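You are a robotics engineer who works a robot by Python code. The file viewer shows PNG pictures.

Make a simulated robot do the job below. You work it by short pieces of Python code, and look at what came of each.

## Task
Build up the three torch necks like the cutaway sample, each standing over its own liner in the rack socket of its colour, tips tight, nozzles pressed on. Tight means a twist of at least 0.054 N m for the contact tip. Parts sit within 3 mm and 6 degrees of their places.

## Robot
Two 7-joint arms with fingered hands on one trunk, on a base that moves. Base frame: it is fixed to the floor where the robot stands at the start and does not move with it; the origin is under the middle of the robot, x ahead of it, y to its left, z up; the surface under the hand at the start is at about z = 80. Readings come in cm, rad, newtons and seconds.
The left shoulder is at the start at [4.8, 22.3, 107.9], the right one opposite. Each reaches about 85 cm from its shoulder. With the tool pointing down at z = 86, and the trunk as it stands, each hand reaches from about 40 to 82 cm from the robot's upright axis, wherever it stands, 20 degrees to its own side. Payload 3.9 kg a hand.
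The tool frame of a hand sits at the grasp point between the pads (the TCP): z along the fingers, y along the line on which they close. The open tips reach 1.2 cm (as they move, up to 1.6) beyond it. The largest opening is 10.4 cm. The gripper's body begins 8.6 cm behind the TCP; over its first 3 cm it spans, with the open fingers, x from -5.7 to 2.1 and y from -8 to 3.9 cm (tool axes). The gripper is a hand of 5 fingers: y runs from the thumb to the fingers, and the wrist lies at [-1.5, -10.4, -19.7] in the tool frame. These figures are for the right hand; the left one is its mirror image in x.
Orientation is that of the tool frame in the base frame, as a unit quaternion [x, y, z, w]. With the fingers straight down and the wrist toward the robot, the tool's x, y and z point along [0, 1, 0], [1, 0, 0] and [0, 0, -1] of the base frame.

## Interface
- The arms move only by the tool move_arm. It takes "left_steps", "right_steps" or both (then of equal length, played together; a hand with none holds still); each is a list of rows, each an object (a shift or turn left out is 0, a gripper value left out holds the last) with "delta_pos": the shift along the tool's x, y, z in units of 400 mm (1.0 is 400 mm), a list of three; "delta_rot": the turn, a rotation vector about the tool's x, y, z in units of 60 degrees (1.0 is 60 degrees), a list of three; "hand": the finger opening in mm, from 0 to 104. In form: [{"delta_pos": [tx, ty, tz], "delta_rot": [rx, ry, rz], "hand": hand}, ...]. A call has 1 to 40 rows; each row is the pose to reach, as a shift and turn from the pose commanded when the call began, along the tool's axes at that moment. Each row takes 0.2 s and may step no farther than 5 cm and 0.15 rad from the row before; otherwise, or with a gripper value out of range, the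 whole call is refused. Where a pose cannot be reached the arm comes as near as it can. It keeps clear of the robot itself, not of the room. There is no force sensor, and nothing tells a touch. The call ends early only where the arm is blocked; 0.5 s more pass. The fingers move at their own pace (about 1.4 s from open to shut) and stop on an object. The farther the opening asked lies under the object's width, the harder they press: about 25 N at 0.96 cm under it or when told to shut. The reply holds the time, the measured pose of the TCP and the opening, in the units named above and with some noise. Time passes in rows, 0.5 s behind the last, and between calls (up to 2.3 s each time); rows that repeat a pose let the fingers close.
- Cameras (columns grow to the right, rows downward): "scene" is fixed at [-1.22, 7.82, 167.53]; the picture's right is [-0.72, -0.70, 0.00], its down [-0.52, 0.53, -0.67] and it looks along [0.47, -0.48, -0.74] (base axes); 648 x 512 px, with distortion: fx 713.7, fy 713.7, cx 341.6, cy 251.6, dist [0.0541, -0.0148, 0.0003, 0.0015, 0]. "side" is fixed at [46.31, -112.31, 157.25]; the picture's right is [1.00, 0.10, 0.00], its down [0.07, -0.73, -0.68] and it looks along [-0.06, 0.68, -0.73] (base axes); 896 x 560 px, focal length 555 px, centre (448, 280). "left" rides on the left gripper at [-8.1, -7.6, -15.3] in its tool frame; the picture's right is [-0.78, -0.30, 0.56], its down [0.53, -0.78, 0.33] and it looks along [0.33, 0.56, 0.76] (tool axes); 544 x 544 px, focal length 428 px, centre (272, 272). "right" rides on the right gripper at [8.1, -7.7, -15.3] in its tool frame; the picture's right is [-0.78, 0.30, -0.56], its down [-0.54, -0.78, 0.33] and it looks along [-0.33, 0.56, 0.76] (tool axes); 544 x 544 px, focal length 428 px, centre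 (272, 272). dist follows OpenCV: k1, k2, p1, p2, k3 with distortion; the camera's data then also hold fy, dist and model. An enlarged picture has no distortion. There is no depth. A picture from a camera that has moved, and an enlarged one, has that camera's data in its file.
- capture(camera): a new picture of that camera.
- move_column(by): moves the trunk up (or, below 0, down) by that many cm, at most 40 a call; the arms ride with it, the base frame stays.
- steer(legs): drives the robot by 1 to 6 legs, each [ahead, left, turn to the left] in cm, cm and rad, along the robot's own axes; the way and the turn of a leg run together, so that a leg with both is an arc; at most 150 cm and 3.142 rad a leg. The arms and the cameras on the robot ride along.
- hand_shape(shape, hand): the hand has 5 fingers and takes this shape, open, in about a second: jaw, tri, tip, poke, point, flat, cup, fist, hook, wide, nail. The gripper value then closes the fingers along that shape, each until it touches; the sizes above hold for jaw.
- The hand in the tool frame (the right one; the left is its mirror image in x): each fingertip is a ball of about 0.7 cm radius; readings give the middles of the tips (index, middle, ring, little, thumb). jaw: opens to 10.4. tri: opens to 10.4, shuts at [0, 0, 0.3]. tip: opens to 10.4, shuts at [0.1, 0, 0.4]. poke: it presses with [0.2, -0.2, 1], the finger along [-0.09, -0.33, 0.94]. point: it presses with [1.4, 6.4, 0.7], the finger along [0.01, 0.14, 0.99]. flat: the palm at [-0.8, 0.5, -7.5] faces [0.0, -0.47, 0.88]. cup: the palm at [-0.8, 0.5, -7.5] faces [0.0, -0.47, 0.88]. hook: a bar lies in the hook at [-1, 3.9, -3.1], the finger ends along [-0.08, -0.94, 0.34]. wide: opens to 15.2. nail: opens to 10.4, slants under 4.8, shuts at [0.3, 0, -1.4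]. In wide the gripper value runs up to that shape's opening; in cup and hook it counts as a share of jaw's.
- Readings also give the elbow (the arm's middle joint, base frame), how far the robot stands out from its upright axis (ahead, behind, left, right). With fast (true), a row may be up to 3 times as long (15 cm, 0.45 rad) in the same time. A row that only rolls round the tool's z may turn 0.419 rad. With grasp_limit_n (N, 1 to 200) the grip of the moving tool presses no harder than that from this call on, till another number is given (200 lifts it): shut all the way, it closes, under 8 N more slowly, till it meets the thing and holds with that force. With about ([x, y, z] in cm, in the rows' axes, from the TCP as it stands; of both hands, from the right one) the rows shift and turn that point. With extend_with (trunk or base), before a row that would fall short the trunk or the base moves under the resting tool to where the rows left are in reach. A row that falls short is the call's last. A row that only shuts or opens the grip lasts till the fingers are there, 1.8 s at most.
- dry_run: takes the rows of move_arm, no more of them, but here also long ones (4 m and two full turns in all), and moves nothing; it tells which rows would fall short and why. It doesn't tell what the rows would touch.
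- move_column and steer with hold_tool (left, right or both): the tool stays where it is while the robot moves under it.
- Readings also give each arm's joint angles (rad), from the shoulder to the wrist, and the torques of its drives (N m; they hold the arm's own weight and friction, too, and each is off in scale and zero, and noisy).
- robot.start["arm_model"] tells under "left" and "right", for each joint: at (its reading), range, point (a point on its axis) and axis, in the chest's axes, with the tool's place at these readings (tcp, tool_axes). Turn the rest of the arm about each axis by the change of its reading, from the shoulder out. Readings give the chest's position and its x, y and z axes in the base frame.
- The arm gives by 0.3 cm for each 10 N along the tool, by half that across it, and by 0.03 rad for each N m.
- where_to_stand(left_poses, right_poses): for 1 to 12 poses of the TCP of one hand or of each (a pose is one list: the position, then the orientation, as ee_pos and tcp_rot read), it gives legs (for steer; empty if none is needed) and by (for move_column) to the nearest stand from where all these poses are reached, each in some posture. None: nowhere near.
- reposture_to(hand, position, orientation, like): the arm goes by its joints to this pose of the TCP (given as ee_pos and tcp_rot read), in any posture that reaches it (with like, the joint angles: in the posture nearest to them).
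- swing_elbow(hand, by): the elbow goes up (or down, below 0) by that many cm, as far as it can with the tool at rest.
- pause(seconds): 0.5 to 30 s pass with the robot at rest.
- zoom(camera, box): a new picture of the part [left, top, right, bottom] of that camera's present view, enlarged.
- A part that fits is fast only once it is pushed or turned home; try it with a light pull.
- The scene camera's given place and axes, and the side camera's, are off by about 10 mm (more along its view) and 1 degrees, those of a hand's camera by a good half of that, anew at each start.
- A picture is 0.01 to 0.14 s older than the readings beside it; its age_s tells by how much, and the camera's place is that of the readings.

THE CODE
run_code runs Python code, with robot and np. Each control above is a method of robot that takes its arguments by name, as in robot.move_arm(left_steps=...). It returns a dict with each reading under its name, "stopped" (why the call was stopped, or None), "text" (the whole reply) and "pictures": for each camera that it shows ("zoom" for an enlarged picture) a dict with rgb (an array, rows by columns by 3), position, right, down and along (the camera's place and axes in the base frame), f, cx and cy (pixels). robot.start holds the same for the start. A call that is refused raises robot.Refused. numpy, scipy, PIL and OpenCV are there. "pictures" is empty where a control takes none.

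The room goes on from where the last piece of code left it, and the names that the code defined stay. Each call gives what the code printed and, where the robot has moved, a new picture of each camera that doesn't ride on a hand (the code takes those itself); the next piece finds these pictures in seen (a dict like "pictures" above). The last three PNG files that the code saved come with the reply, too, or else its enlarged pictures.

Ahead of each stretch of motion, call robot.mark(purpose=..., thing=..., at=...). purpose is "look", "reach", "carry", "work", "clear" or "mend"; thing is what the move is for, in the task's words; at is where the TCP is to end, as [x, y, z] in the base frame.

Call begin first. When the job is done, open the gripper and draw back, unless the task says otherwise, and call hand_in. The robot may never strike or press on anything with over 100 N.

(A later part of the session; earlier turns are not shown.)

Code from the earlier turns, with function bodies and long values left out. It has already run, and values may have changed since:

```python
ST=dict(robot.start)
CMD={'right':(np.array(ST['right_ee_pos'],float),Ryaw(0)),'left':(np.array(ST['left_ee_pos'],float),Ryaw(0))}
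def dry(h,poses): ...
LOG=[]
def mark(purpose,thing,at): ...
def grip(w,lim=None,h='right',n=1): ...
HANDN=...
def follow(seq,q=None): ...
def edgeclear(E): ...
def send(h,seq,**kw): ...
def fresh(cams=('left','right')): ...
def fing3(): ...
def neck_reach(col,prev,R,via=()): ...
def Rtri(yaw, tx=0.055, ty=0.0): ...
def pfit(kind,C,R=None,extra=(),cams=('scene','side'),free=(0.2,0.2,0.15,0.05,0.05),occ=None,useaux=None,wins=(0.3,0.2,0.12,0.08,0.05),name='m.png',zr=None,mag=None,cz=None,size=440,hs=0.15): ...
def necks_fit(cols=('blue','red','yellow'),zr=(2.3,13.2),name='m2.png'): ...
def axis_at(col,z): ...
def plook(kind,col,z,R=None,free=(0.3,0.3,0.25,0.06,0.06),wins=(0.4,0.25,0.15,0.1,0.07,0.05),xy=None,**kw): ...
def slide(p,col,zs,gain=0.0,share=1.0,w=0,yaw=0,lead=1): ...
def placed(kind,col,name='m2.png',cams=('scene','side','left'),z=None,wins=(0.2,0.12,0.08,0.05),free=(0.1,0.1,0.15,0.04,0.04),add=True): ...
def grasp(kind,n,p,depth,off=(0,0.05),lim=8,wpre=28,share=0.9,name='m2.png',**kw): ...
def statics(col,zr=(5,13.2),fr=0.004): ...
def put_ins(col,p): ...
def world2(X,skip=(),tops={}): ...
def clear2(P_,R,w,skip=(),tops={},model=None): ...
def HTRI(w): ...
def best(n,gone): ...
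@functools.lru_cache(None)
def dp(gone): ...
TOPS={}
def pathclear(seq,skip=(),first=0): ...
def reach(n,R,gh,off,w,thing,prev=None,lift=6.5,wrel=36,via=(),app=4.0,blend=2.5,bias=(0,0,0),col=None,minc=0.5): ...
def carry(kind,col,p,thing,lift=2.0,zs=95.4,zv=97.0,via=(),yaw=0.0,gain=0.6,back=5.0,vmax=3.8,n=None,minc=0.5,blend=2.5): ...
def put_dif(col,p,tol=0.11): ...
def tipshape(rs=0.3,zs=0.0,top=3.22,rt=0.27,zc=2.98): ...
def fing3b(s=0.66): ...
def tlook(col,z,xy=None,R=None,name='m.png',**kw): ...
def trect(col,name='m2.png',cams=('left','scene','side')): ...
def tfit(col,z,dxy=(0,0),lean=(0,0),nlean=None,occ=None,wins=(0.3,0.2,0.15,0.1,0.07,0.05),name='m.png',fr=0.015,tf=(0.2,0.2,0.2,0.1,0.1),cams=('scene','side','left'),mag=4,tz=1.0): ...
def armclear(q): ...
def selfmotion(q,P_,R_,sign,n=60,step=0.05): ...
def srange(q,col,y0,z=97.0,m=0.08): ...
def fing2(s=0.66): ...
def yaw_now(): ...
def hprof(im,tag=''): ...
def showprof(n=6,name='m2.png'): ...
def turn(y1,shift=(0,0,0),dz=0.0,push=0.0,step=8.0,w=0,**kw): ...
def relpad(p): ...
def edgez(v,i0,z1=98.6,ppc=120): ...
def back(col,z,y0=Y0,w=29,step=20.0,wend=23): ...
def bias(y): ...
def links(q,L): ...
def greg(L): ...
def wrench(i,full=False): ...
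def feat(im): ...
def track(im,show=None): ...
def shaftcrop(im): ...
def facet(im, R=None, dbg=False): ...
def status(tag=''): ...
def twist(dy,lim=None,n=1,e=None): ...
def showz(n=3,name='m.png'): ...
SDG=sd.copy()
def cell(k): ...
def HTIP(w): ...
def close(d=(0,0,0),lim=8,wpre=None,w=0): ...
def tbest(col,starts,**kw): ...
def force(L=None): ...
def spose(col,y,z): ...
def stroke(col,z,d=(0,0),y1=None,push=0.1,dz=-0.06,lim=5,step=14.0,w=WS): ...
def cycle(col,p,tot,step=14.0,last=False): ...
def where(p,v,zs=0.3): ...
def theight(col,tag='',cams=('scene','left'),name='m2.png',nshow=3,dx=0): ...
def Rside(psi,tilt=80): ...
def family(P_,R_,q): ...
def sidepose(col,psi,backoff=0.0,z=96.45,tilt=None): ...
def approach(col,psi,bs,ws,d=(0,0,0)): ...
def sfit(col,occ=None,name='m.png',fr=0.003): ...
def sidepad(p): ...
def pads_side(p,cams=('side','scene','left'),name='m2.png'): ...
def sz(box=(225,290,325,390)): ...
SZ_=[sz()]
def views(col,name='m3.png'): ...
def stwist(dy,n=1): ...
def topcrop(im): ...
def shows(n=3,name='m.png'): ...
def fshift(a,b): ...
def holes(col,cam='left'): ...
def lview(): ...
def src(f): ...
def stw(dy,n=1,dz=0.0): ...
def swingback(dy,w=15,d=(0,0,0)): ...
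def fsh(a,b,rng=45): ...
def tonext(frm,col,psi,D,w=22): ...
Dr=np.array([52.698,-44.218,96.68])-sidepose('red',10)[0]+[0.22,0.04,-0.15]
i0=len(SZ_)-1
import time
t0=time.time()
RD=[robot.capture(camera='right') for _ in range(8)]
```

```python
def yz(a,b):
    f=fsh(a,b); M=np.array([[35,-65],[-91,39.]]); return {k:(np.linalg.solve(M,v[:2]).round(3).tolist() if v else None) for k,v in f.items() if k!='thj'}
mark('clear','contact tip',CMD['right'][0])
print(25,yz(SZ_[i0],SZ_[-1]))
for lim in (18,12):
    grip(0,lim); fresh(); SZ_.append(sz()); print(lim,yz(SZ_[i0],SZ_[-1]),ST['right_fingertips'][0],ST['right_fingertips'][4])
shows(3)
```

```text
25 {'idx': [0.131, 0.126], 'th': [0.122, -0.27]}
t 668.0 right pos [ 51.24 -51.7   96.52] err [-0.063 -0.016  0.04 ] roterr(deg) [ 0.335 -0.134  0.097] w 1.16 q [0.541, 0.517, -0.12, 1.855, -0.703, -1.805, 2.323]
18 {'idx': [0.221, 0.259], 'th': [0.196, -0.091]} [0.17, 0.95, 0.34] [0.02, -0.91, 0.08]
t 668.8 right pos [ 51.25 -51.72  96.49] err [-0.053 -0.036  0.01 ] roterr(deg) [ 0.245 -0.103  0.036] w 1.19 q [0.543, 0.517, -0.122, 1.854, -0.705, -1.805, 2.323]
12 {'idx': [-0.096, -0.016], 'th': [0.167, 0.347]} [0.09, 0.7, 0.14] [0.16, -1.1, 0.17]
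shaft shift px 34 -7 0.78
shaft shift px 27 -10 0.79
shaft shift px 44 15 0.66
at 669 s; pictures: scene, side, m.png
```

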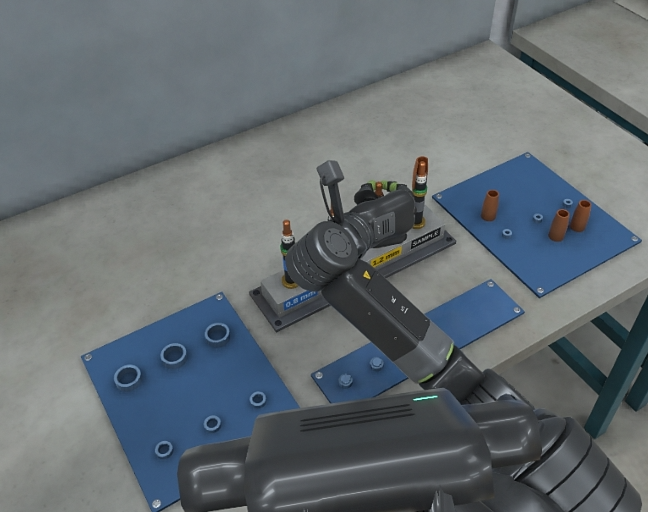

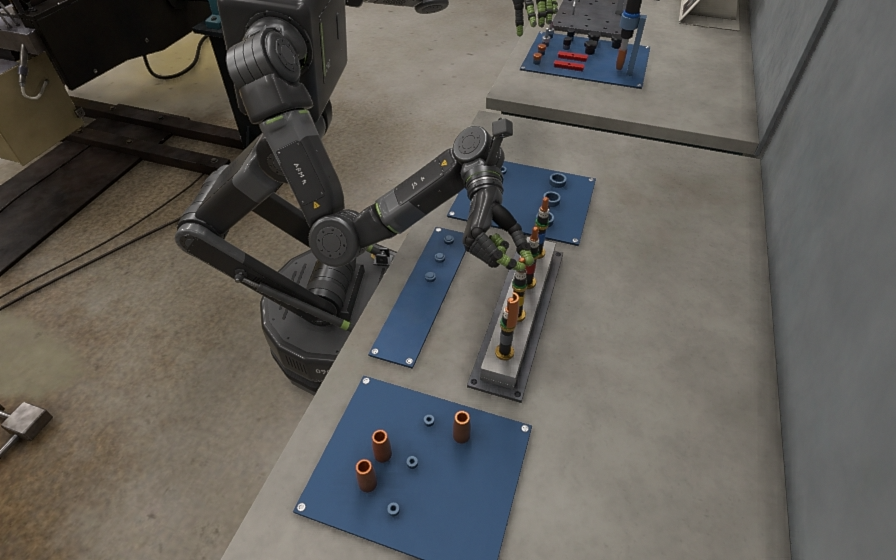

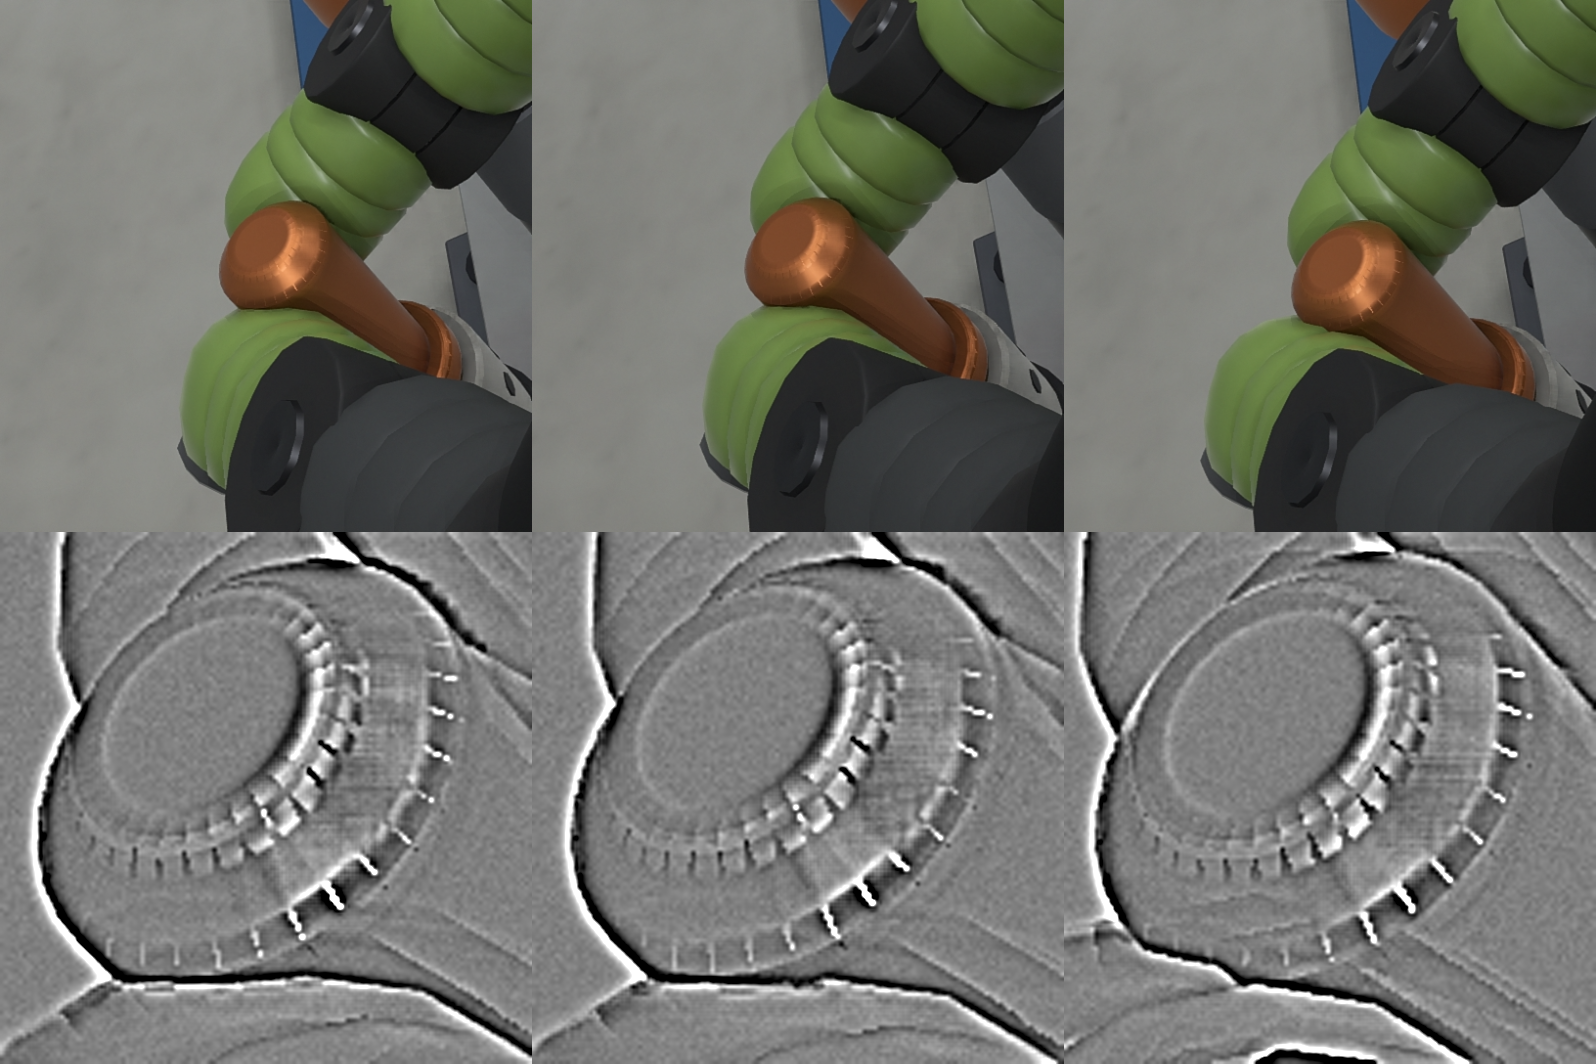

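```python
for col in ('yellow','red','blue'):
    print(col)
    for tilt in (68,58):
        o=[]
        for psi in (-55,-45,-35,10,15,20,25,30,35,45):
            P_,R_=sidepose(col,psi,tilt=tilt); c_=clear2(P_+Dr,R_,0,(col,),TOPS,HTIP(1.6))[0]; o.append((psi,c_[0],c_[1][:1],c_[2]))
        print(tilt,o)
print(ST['right_joint angles'],ST['right_elbow'],ST['chest position'],ST['trunk travel left (down, up)'])
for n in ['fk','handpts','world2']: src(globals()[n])
print(HANDN)
```

```text
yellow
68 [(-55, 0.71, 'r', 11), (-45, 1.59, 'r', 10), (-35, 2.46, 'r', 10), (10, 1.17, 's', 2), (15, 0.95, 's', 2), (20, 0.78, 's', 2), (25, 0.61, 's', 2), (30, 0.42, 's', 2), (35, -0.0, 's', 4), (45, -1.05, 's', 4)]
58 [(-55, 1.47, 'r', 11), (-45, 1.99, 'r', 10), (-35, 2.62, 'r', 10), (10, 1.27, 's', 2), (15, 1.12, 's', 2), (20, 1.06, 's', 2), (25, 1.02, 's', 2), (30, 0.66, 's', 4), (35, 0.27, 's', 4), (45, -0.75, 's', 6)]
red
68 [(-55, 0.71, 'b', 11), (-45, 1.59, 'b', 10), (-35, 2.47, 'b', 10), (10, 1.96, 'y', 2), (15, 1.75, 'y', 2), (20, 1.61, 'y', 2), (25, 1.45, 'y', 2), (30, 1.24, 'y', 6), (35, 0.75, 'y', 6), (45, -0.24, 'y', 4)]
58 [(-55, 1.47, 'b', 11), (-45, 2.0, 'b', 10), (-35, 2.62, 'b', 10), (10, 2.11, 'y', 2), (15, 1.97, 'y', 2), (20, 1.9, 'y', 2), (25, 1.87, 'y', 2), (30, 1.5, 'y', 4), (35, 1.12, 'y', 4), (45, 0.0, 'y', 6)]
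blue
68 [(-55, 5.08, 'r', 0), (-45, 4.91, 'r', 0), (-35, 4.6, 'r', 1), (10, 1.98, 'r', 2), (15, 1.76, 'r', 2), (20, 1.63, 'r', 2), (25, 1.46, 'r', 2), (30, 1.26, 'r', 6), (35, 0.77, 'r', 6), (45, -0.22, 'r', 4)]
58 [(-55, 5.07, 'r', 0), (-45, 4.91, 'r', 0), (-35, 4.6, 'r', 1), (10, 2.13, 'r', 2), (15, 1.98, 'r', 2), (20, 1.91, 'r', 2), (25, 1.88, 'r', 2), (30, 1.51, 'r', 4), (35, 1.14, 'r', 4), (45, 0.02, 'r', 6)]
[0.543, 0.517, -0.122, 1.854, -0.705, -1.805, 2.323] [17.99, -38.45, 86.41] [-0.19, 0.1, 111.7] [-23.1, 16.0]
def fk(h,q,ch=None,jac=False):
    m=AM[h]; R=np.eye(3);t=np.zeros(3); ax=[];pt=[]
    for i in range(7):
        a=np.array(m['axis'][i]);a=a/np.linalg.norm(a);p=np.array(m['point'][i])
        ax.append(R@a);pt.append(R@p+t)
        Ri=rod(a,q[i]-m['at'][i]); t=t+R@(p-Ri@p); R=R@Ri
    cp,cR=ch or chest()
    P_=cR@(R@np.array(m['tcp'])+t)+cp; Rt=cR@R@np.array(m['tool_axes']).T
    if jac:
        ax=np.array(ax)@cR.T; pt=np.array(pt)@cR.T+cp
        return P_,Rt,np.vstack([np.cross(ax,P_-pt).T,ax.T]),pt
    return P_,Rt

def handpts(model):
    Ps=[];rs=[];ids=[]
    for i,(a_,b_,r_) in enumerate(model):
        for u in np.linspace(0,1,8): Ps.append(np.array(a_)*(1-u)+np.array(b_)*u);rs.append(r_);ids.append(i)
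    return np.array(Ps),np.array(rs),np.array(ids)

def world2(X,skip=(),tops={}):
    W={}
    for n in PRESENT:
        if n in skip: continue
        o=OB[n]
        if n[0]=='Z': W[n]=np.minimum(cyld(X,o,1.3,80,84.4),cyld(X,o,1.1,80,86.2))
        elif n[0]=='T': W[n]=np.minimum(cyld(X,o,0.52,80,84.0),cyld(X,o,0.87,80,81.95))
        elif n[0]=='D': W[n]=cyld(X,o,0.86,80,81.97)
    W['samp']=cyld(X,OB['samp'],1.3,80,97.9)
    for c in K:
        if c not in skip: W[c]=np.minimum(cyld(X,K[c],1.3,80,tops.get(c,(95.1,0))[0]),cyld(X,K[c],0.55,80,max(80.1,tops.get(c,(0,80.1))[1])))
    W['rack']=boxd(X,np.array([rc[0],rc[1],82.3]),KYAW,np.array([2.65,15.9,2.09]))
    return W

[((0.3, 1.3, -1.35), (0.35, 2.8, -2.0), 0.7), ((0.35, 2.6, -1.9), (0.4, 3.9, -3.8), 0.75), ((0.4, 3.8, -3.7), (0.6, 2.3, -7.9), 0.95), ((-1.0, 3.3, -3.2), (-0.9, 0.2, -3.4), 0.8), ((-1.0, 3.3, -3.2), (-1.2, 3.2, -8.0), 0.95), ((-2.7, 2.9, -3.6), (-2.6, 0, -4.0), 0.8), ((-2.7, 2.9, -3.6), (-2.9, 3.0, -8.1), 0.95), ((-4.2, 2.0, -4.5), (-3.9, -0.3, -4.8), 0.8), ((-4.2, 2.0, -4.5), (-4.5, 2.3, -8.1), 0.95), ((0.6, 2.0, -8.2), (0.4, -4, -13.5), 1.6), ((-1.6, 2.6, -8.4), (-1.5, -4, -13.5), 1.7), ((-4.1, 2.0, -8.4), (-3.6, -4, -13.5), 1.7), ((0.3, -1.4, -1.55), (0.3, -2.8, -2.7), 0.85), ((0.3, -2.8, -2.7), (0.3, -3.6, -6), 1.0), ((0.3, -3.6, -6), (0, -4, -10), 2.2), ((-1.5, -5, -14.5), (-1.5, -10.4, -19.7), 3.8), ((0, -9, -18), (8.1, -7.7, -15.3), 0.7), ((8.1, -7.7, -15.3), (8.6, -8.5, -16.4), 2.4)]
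at 669 s; pictures: none, as the robot has not moved
```

```python
seq=swingback(58,w=16,d=(-0.04,-0.16,0.10))
print(seq[-1][0],sidepose('yellow',20)[0],sidepose('yellow',20)[0]+Dr)
print([clear2(P_,R_,0,('yellow',),TOPS,HTIP(w/10+0.3))[0] for P_,R_,w in seq])
t=dry('right',[(a,b) for a,b,w in seq]); print(t[:300])
print([(q.round(2).tolist(),round(float(edgeclear(E)),1)) for q,E in follow(seq)][::2])
```

```text
[ 51.228 -52.068  96.58 ] [ 51.057 -52.03   96.496] [ 51.201 -52.015  96.53 ]
[(2.02, 'red', 10), (2.73, 'red', 10), (3.33, 'red', 10), (2.75, 'samp', 2), (2.06, 'samp', 2), (1.45, 'samp', 2), (0.96, 'samp', 2), (0.67, 'samp', 2)]
every row is in reach
right fingertips at the last pose, as now bent (base frame): [[51.5, -52.7, 96.6], [45.5, -53.9, 97.9], [44.4, -54.1, 96.6], [43.5, -54.2, 95.7], [50.9, -51.0, 96.7]]
[([0.54, 0.52, -0.12, 1.84, -0.7, -1.79, 2.33], 5.7), ([0.36, 0.63, 0.01, 2.0, -0.44, -1.57, 2.26], 9.5), ([0.16, 0.75, 0.19, 2.07, -0.12, -1.28, 2.19], 14.3), ([-0.06, 0.89, 0.38, 2.02, 0.24, -0.94, 2.05], 19.2)]
at 669 s; pictures: scene, side
```

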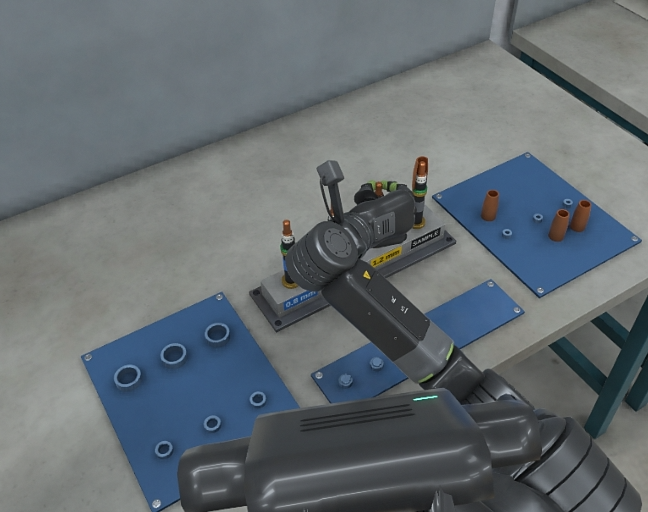

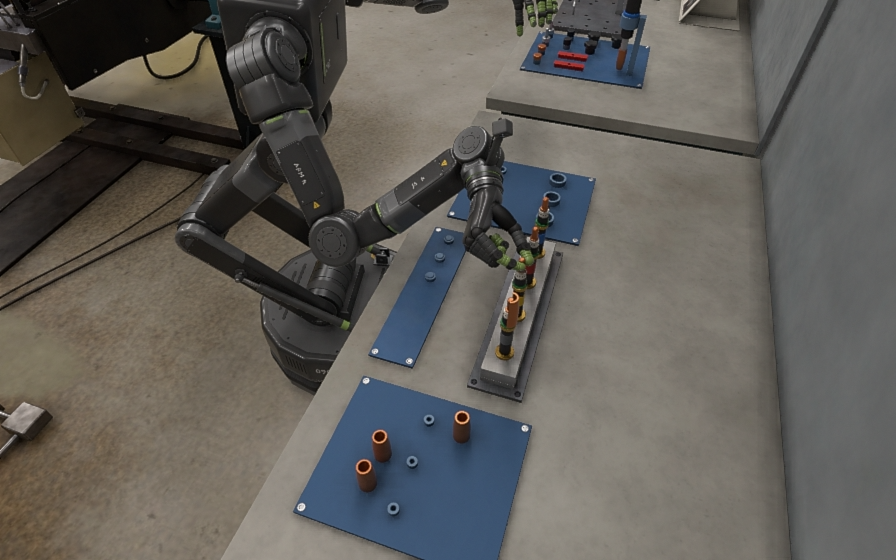

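```python
seq=swingback(57,w=15,d=(-0.03,-0.03,0.10))
mark('work','contact tip',seq[-1][0])
send('right',seq,grasp_limit_n=25); fresh(); print(ST['right_elbow'])
p=sfit('yellow'); d=pads_side(p)
```

```text
t 670.9 right pos [ 51.12 -51.94  96.56] err [-0.116 -0.006 -0.02 ] roterr(deg) [ 0.07  -0.078  0.066] w 1.58 q [-0.134, 0.937, 0.454, 1.988, 0.433, -0.801, 1.925]
[1.39, -49.21, 92.55]
tip C [ 51.263 -51.933  94.245] lean(deg) [-0.81 -0.14] yaw -0.0 sd [0.022 0.021 0.011 0.008 0.007]
neck C [ 51.279 -51.872  82.007] lean(deg) [-1.74 -0.38] yaw -0.0 sd [0. 0.]
    ri0:8/44 ri1:14/234 ri2:1/79 ri3:5/66 ri4:26/75 ri5:40/91 sc0:5/36 sc1:170/243 sc2:97/104 sc3:87/101 sc4:33/33 sc5:13/48 si0:14/41 si1:133/240 si2:49/103 si3:56/83 si4:6/35 si5:12/59 le0:14/50 le1:193/257 le2:72/108 le3:78/108 le4:75/95 le5:20/37 {'left': [-0.1, 0.07, 0.1], 'right': [-0.05, 0.15, -0.09]} sd [0.012 0.073 0.021 0.077 0.026 0.094]
axis at pads [-0.25  0.15] axis [ 0.922 -0.003 -0.386] base depth 1.08 true-cmd [-0.22  0.08  0.03]
neck top pushed [-0.421 -0.031 -0.004] tip in neck [0.356 0.021] h 94.238 rel lean [0.9 0.2]
shaft minus pad middle: ahead -0.223 across 0.231 height 2.50 pads [0.13 0.96 0.19] [ 0.11 -1.06  0.27] [{'right': 0.93, 'side': 0.74, 'scene': 0.67, 'left': 0.83}, {'right': 0.73, 'side': 0.55, 'scene': 0.38, 'left': 0.63}]
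at 671 s; pictures: scene, side, m.png, m2.png
```

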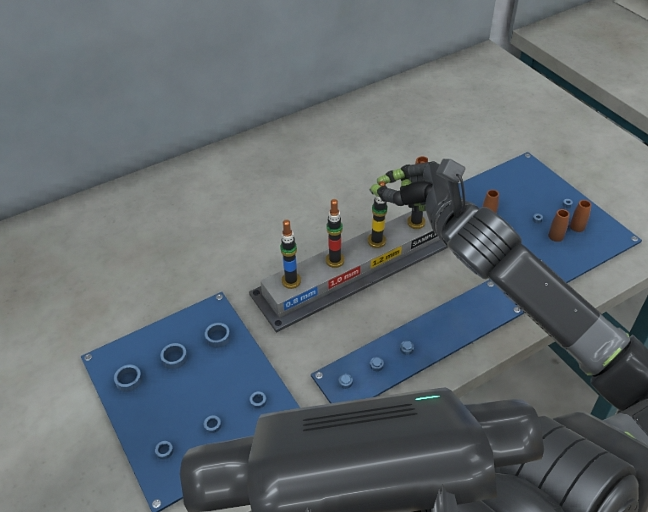

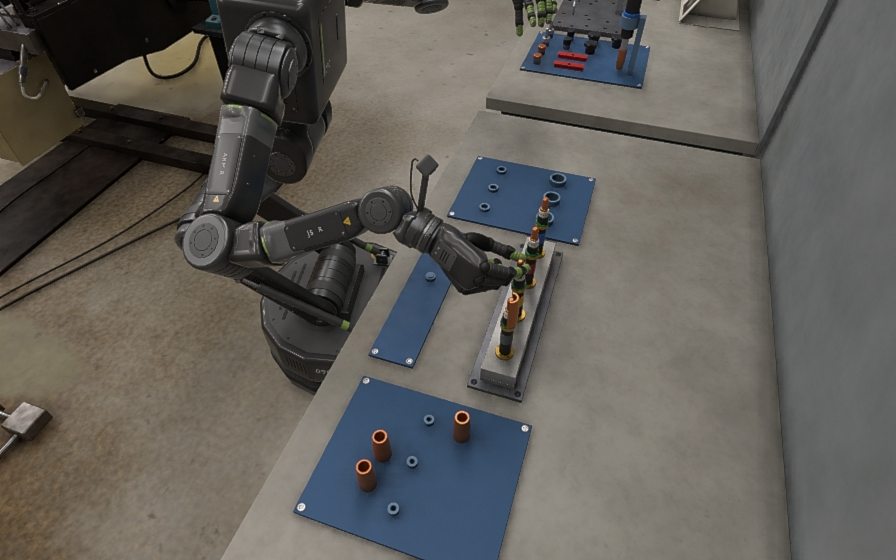

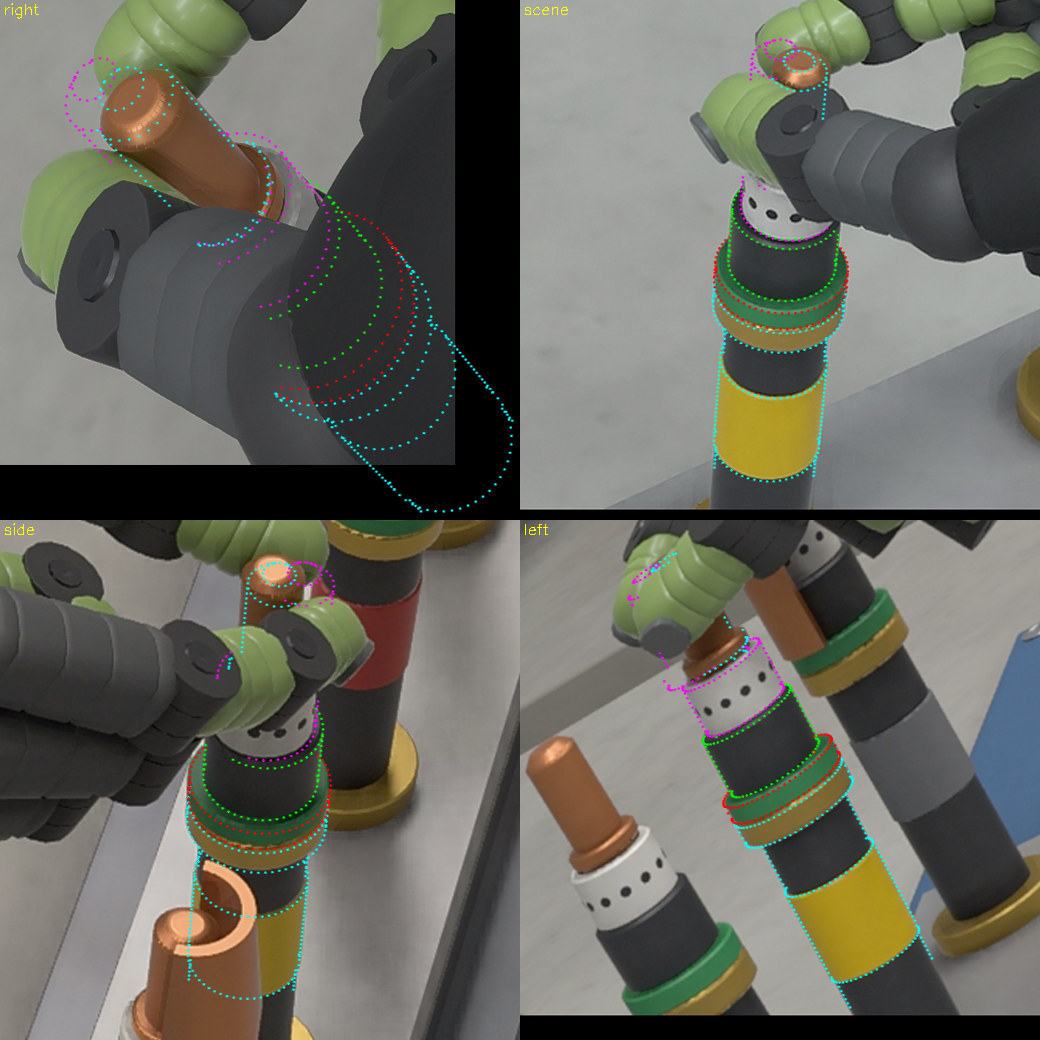

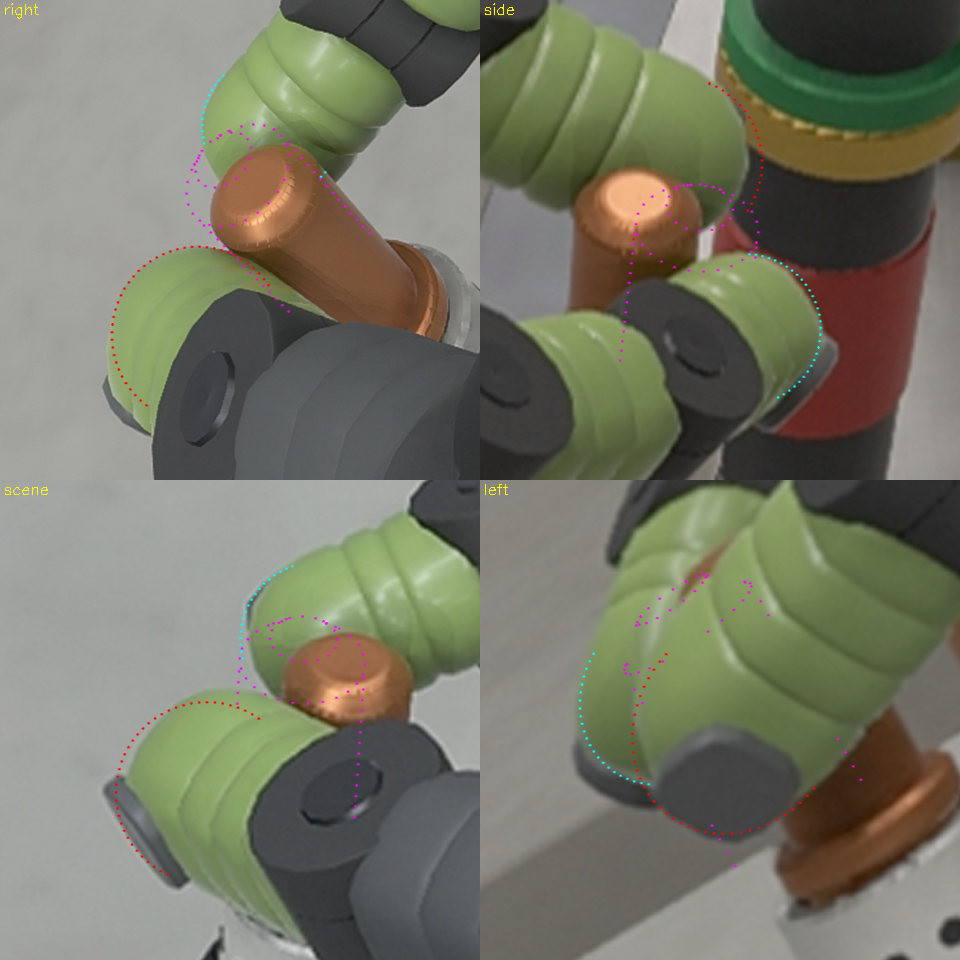

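```python
print(force().round(1),ST['right_fingertips'])
mark('mend','contact tip',CMD['right'][0])
grip(21); fresh(); print(force().round(1),ST['right_fingertips'])
p=sfit('yellow'); d=pads_side(p)
```

```text
[ 3.9 -0.  -0.1] [[0.08, 0.82, 0.16], [-0.9, -0.17, -5.89], [-2.52, -0.39, -6.54], [-3.66, -0.59, -7.04], [0.28, -1.34, 0.14]]
t 671.9 right pos [ 50.92 -52.02  96.64] err [-0.316 -0.086  0.06 ] roterr(deg) [ 0.029 -0.019 -0.107] w 2.02 q [-0.136, 0.935, 0.456, 1.99, 0.431, -0.805, 1.925]
[-1.3  0.3  0.5] [[0.07, 1.48, 0.26], [-0.86, -0.44, -5.49], [-2.44, -0.65, -6.21], [-3.58, -0.7, -6.71], [0.03, -1.73, 0.32]]
tip C [ 51.288 -51.929  94.271] lean(deg) [-0.51  0.06] yaw 0.0 sd [0.013 0.016 0.009 0.005 0.006]
neck C [ 51.279 -51.872  82.007] lean(deg) [-0.05 -0.21] yaw -0.0 sd [0. 0.]
    ri0:49/113 ri1:22/223 ri2:2/70 ri3:20/66 ri4:36/80 ri5:61/104 sc0:44/80 sc1:199/243 sc2:80/97 sc3:71/81 sc4:22/24 sc5:32/69 si0:58/87 si1:167/239 si2:82/95 si3:38/61 si4:25/33 si5:50/75 le0:56/89 le1:216/263 le2:68/108 le3:46/107 le4:66/103 le5:43/74 {'left': [-0.09, 0.0, 0.1], 'right': [-0.14, 0.29, 0.2]} sd [0.012 0.069 0.02  0.064 0.021 0.077]
axis at pads [0.13 0.18] axis [ 0.924 -0.004 -0.382] base depth 1.24 true-cmd [-0.34  0.07  0.14]
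neck top pushed [-0.039  0.009  0.002] tip in neck [ 0.02  -0.012] h 94.269 rel lean [-0.5  0.3]
shaft minus pad middle: ahead -0.141 across 0.106 height 2.23 pads [0.01 1.52 0.28] [ 0.   -1.7   0.24] [{'right': 0.76, 'side': 0.65, 'scene': 0.62, 'left': 0.45}, {'right': 0.56, 'side': 0.81, 'scene': 0.49, 'left': 0.5}]
at 672 s; pictures: scene, side, m.png, m2.png
```

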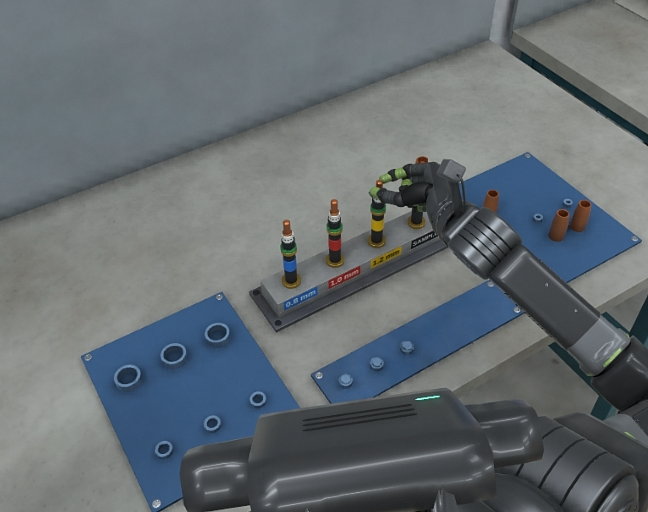

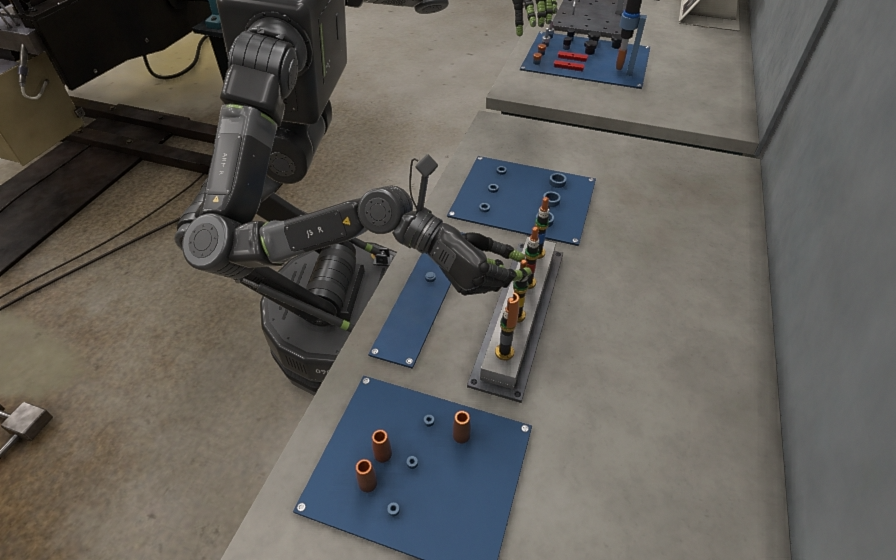

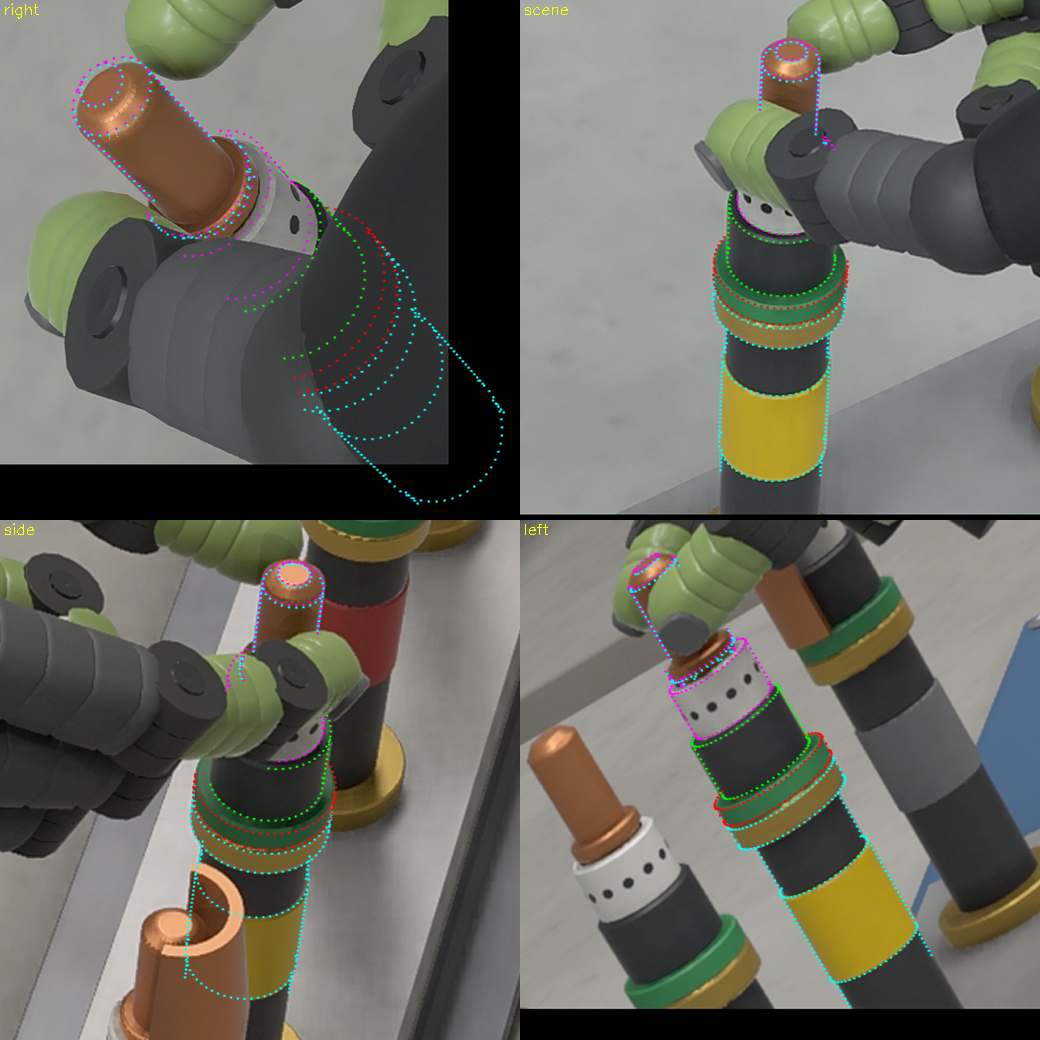

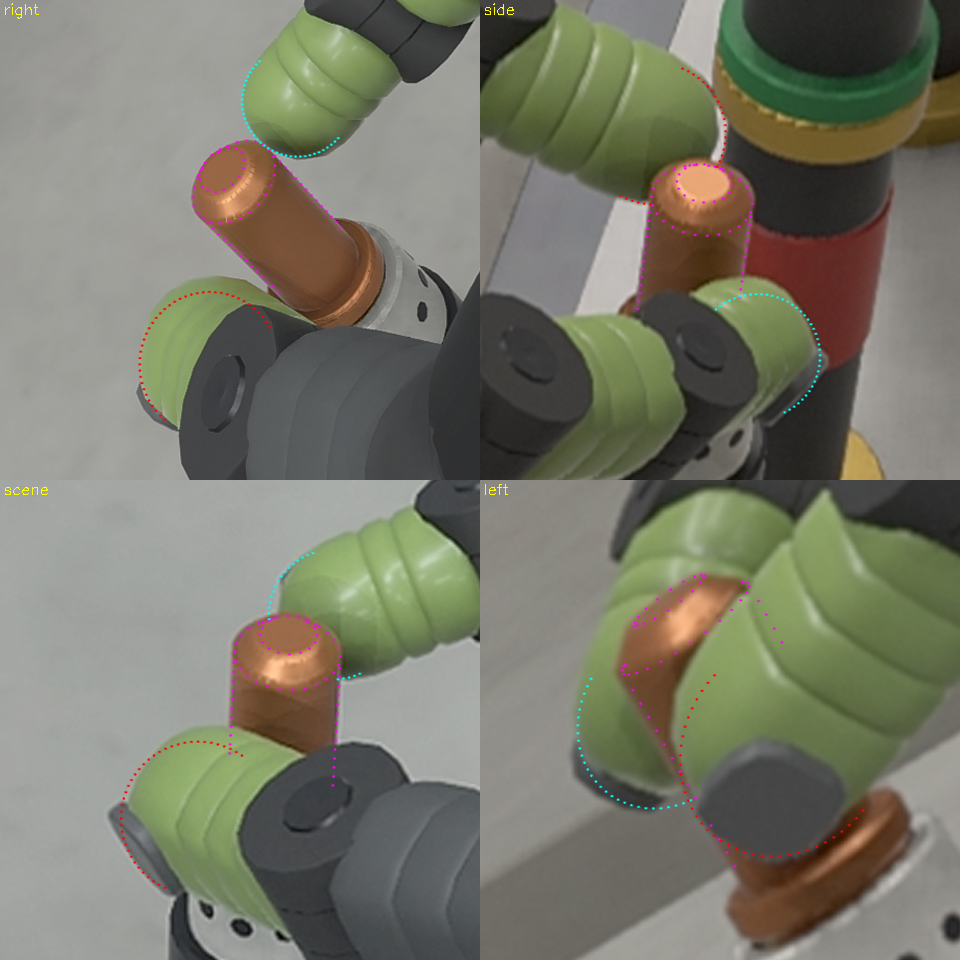

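```python
c,R=CMD['right']; hz=R[:,2].copy(); hz[2]=0; hz/=np.linalg.norm(hz)
mark('work','contact tip',c)
close(0.03*hz+0.04*R[:,1],25,wpre=18); SZ_.append(sz()); i0=len(SZ_)-1
stw(24,3,-0.10); SZ_.append(sz())
stw(8,1); SZ_.append(sz()); shows(3); print(edgeclear(np.array(ST['right_elbow'])))
for k in (-2,-1): print(fsh(SZ_[i0],SZ_[k]))
```

```text
t 673.6 right pos [ 50.94 -52.01  96.61] err [-0.338 -0.048  0.03 ] roterr(deg) [ 0.013  0.074 -0.096] w 0.49 q [-0.134, 0.935, 0.456, 1.99, 0.431, -0.805, 1.927]
[[0.2, 0.93, 0.4], [-0.86, -0.36, -5.42], [-2.49, -0.67, -6.1], [-3.59, -0.8, -6.66], [-0.02, -0.9, 0.34]]
t 674.8 right pos [ 51.39 -51.96  96.46] err [ 0.124 -0.094 -0.02 ] roterr(deg) [ 0.146 -0.214 -0.151] w 0.56 q [0.169, 0.737, 0.19, 2.075, -0.134, -1.299, 2.176]
psi -5.08 [0.22, 0.63, 0.27] [0.08, -0.28, 0.07] F [ 7.2 -0.4  0.8]
t 675.4 right pos [ 51.61 -52.02  96.37] err [ 0.339 -0.187 -0.11 ] roterr(deg) [ 0.176 -0.2   -0.023] w 0.55 q [0.269, 0.688, 0.096, 2.058, -0.284, -1.445, 2.222]
psi -12.94 [0.22, 0.63, 0.27] [0.03, -0.22, 0.09] F [10.8 -1.9 -0.3]
shaft shift px 17 -4 0.91
shaft shift px 116 -45 0.6
shaft shift px 128 -49 0.55
11.757631005122036
{'idx': (-2.3, 19.2, 0.82), 'th': None, 'thj': (7.3, -27.9, 0.47)}
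{'idx': (-0.7, 21.7, 0.79), 'th': None, 'thj': (12.8, -36.9, 0.48)}
at 675 s; pictures: scene, side, m.png
```

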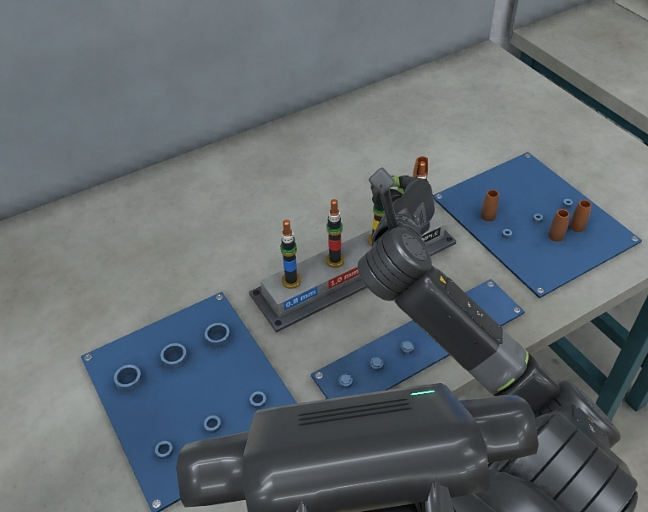

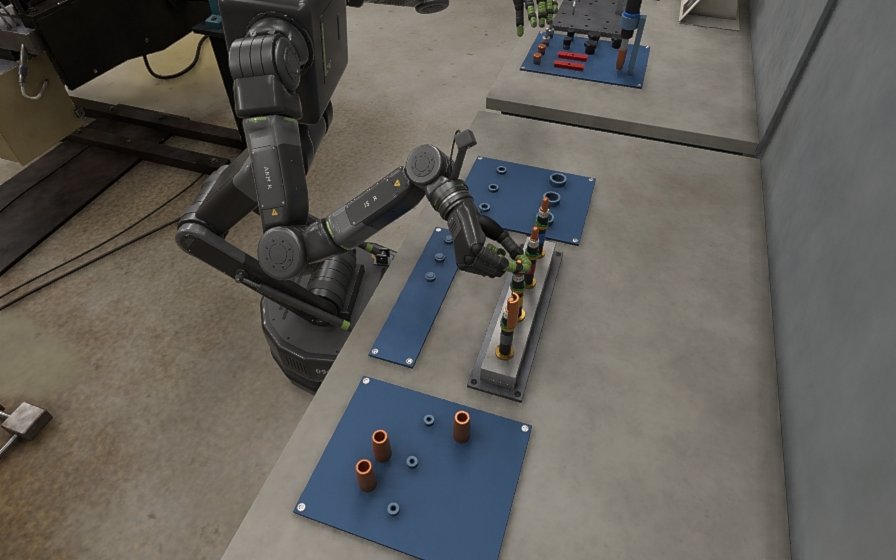

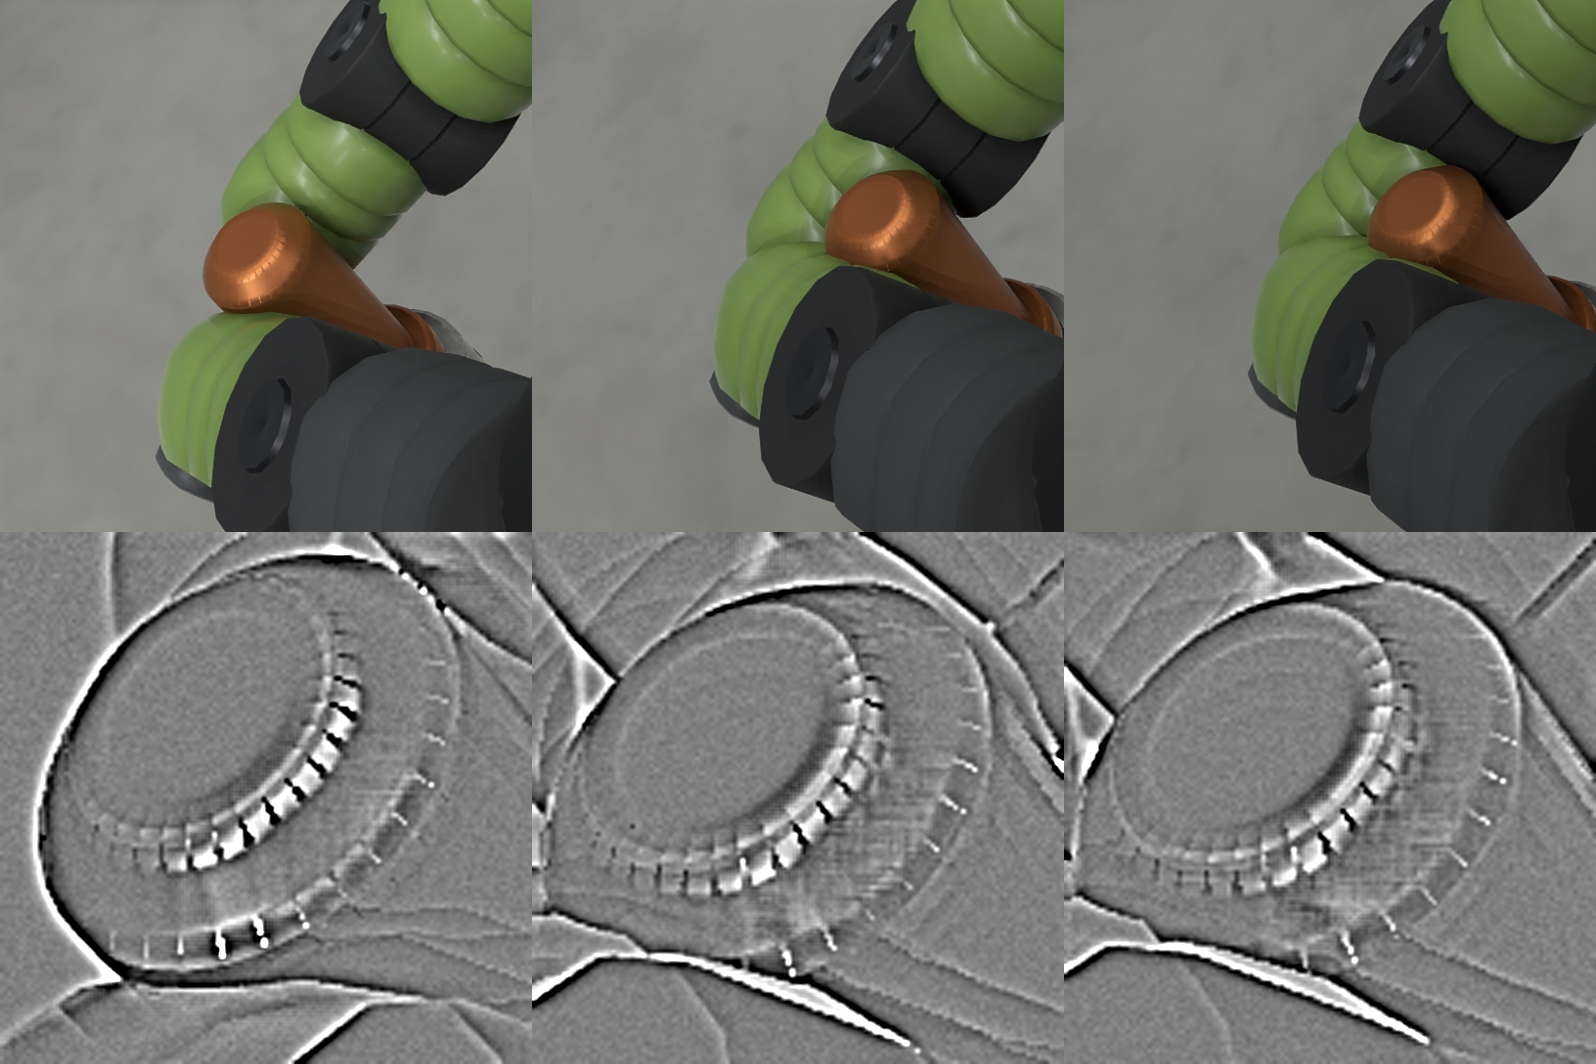

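```python
mark('mend','contact tip',CMD['right'][0])
grip(22); fresh(); print(force().round(1),ST['right_fingertips'])
p=sfit('yellow')
print(len(SZ_)); 
sh=p['shape'] if 'shape' in p else None
print([k for k in p]); 
for k,v in globals().copy().items():
    if isinstance(v,dict) and 'tip' in v and k not in ('OB',): print(k,str(v['tip'])[:400] if not hasattr(v['tip'],'__dict__') else {a:str(b)[:300] for a,b in v['tip'].__dict__.items()})
```

```text
t 677.0 right pos [ 51.18 -51.77  96.42] err [-0.091  0.063 -0.06 ] roterr(deg) [ 0.187 -0.105 -0.03 ] w 2.14 q [0.262, 0.686, 0.099, 2.063, -0.284, -1.449, 2.222]
[-1.2  1.7 -0.1] [[-0.04, 1.95, 0.45], [-0.88, -0.35, -4.92], [-2.55, -0.7, -5.64], [-3.68, -0.83, -6.31], [0.08, -1.9, 0.35]]
tip C [ 51.297 -51.922  94.252] lean(deg) [-0.34  0.15] yaw 0.0 sd [0.011 0.016 0.009 0.005 0.006]
neck C [ 51.279 -51.872  82.007] lean(deg) [ 0.08 -0.3 ] yaw 0.0 sd [0. 0.]
    ri0:77/111 ri1:17/243 ri2:8/101 ri3:21/107 ri4:49/106 ri5:76/111 sc0:18/111 sc1:175/262 sc2:57/100 sc3:15/101 sc4:24/109 sc5:18/112 si0:66/99 si1:161/239 si2:77/99 si3:45/79 si4:38/48 si5:52/85 le0:34/71 le1:214/263 le2:69/109 le3:58/107 le4:80/103 le5:36/65 {'left': [-0.08, 0.04, 0.11], 'right': [-0.1, 0.15, 0.32]} sd [0.011 0.068 0.019 0.037 0.041 0.06 ]
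axis at pads [0.07 0.26] axis [ 0.925 -0.005 -0.38 ] base depth 1.25 true-cmd [-0.23  0.24  0.31]
neck top pushed [-0.008 -0.013  0.002] tip in neck [-0.     0.015] h 94.25 rel lean [-0.4  0.5]
45
['sh', 'C', 'R', 'free', 'name', 'zr', 'C0', 'R0', 'x', 'q', 'depth', 'pad', 'v', 'neck', 'ntop', 'h', 'off']
SH {'prof': '[[0.   0.12 0.   0.  ]\n [0.19 0.12 1.   1.  ]\n [0.28 0.24 0.   1.  ]\n [0.28 0.9  0.   0.  ]\n [0.65 0.9  0.   0.  ]\n [0.69 0.94 1.   1.  ]\n [0.69 1.15 0.   0.  ]\n [0.65 1.19 0.   0.  ]\n [0.5  1.19 0.   1.  ]\n [0.5  2.98 1.   1.  ]\n [0.27 3.22 1.   0.  ]\n [0.   3.22 0.   0.  ]]', 'res': '0.02', 'z0': '0.12', 'm': '[[False False False ... False False False]\n [False False False ... False False False]\n [ True  True  True ... False False False]\n ...\n [False False False ... False False False]\n [False False False ... False False False]\n [False False False ... False False False]]'}
HT 3.22
REF (1.5,)
ZR (0.85, 4)
SEAT 94.2
at 677 s; pictures: scene, side, m.png
```

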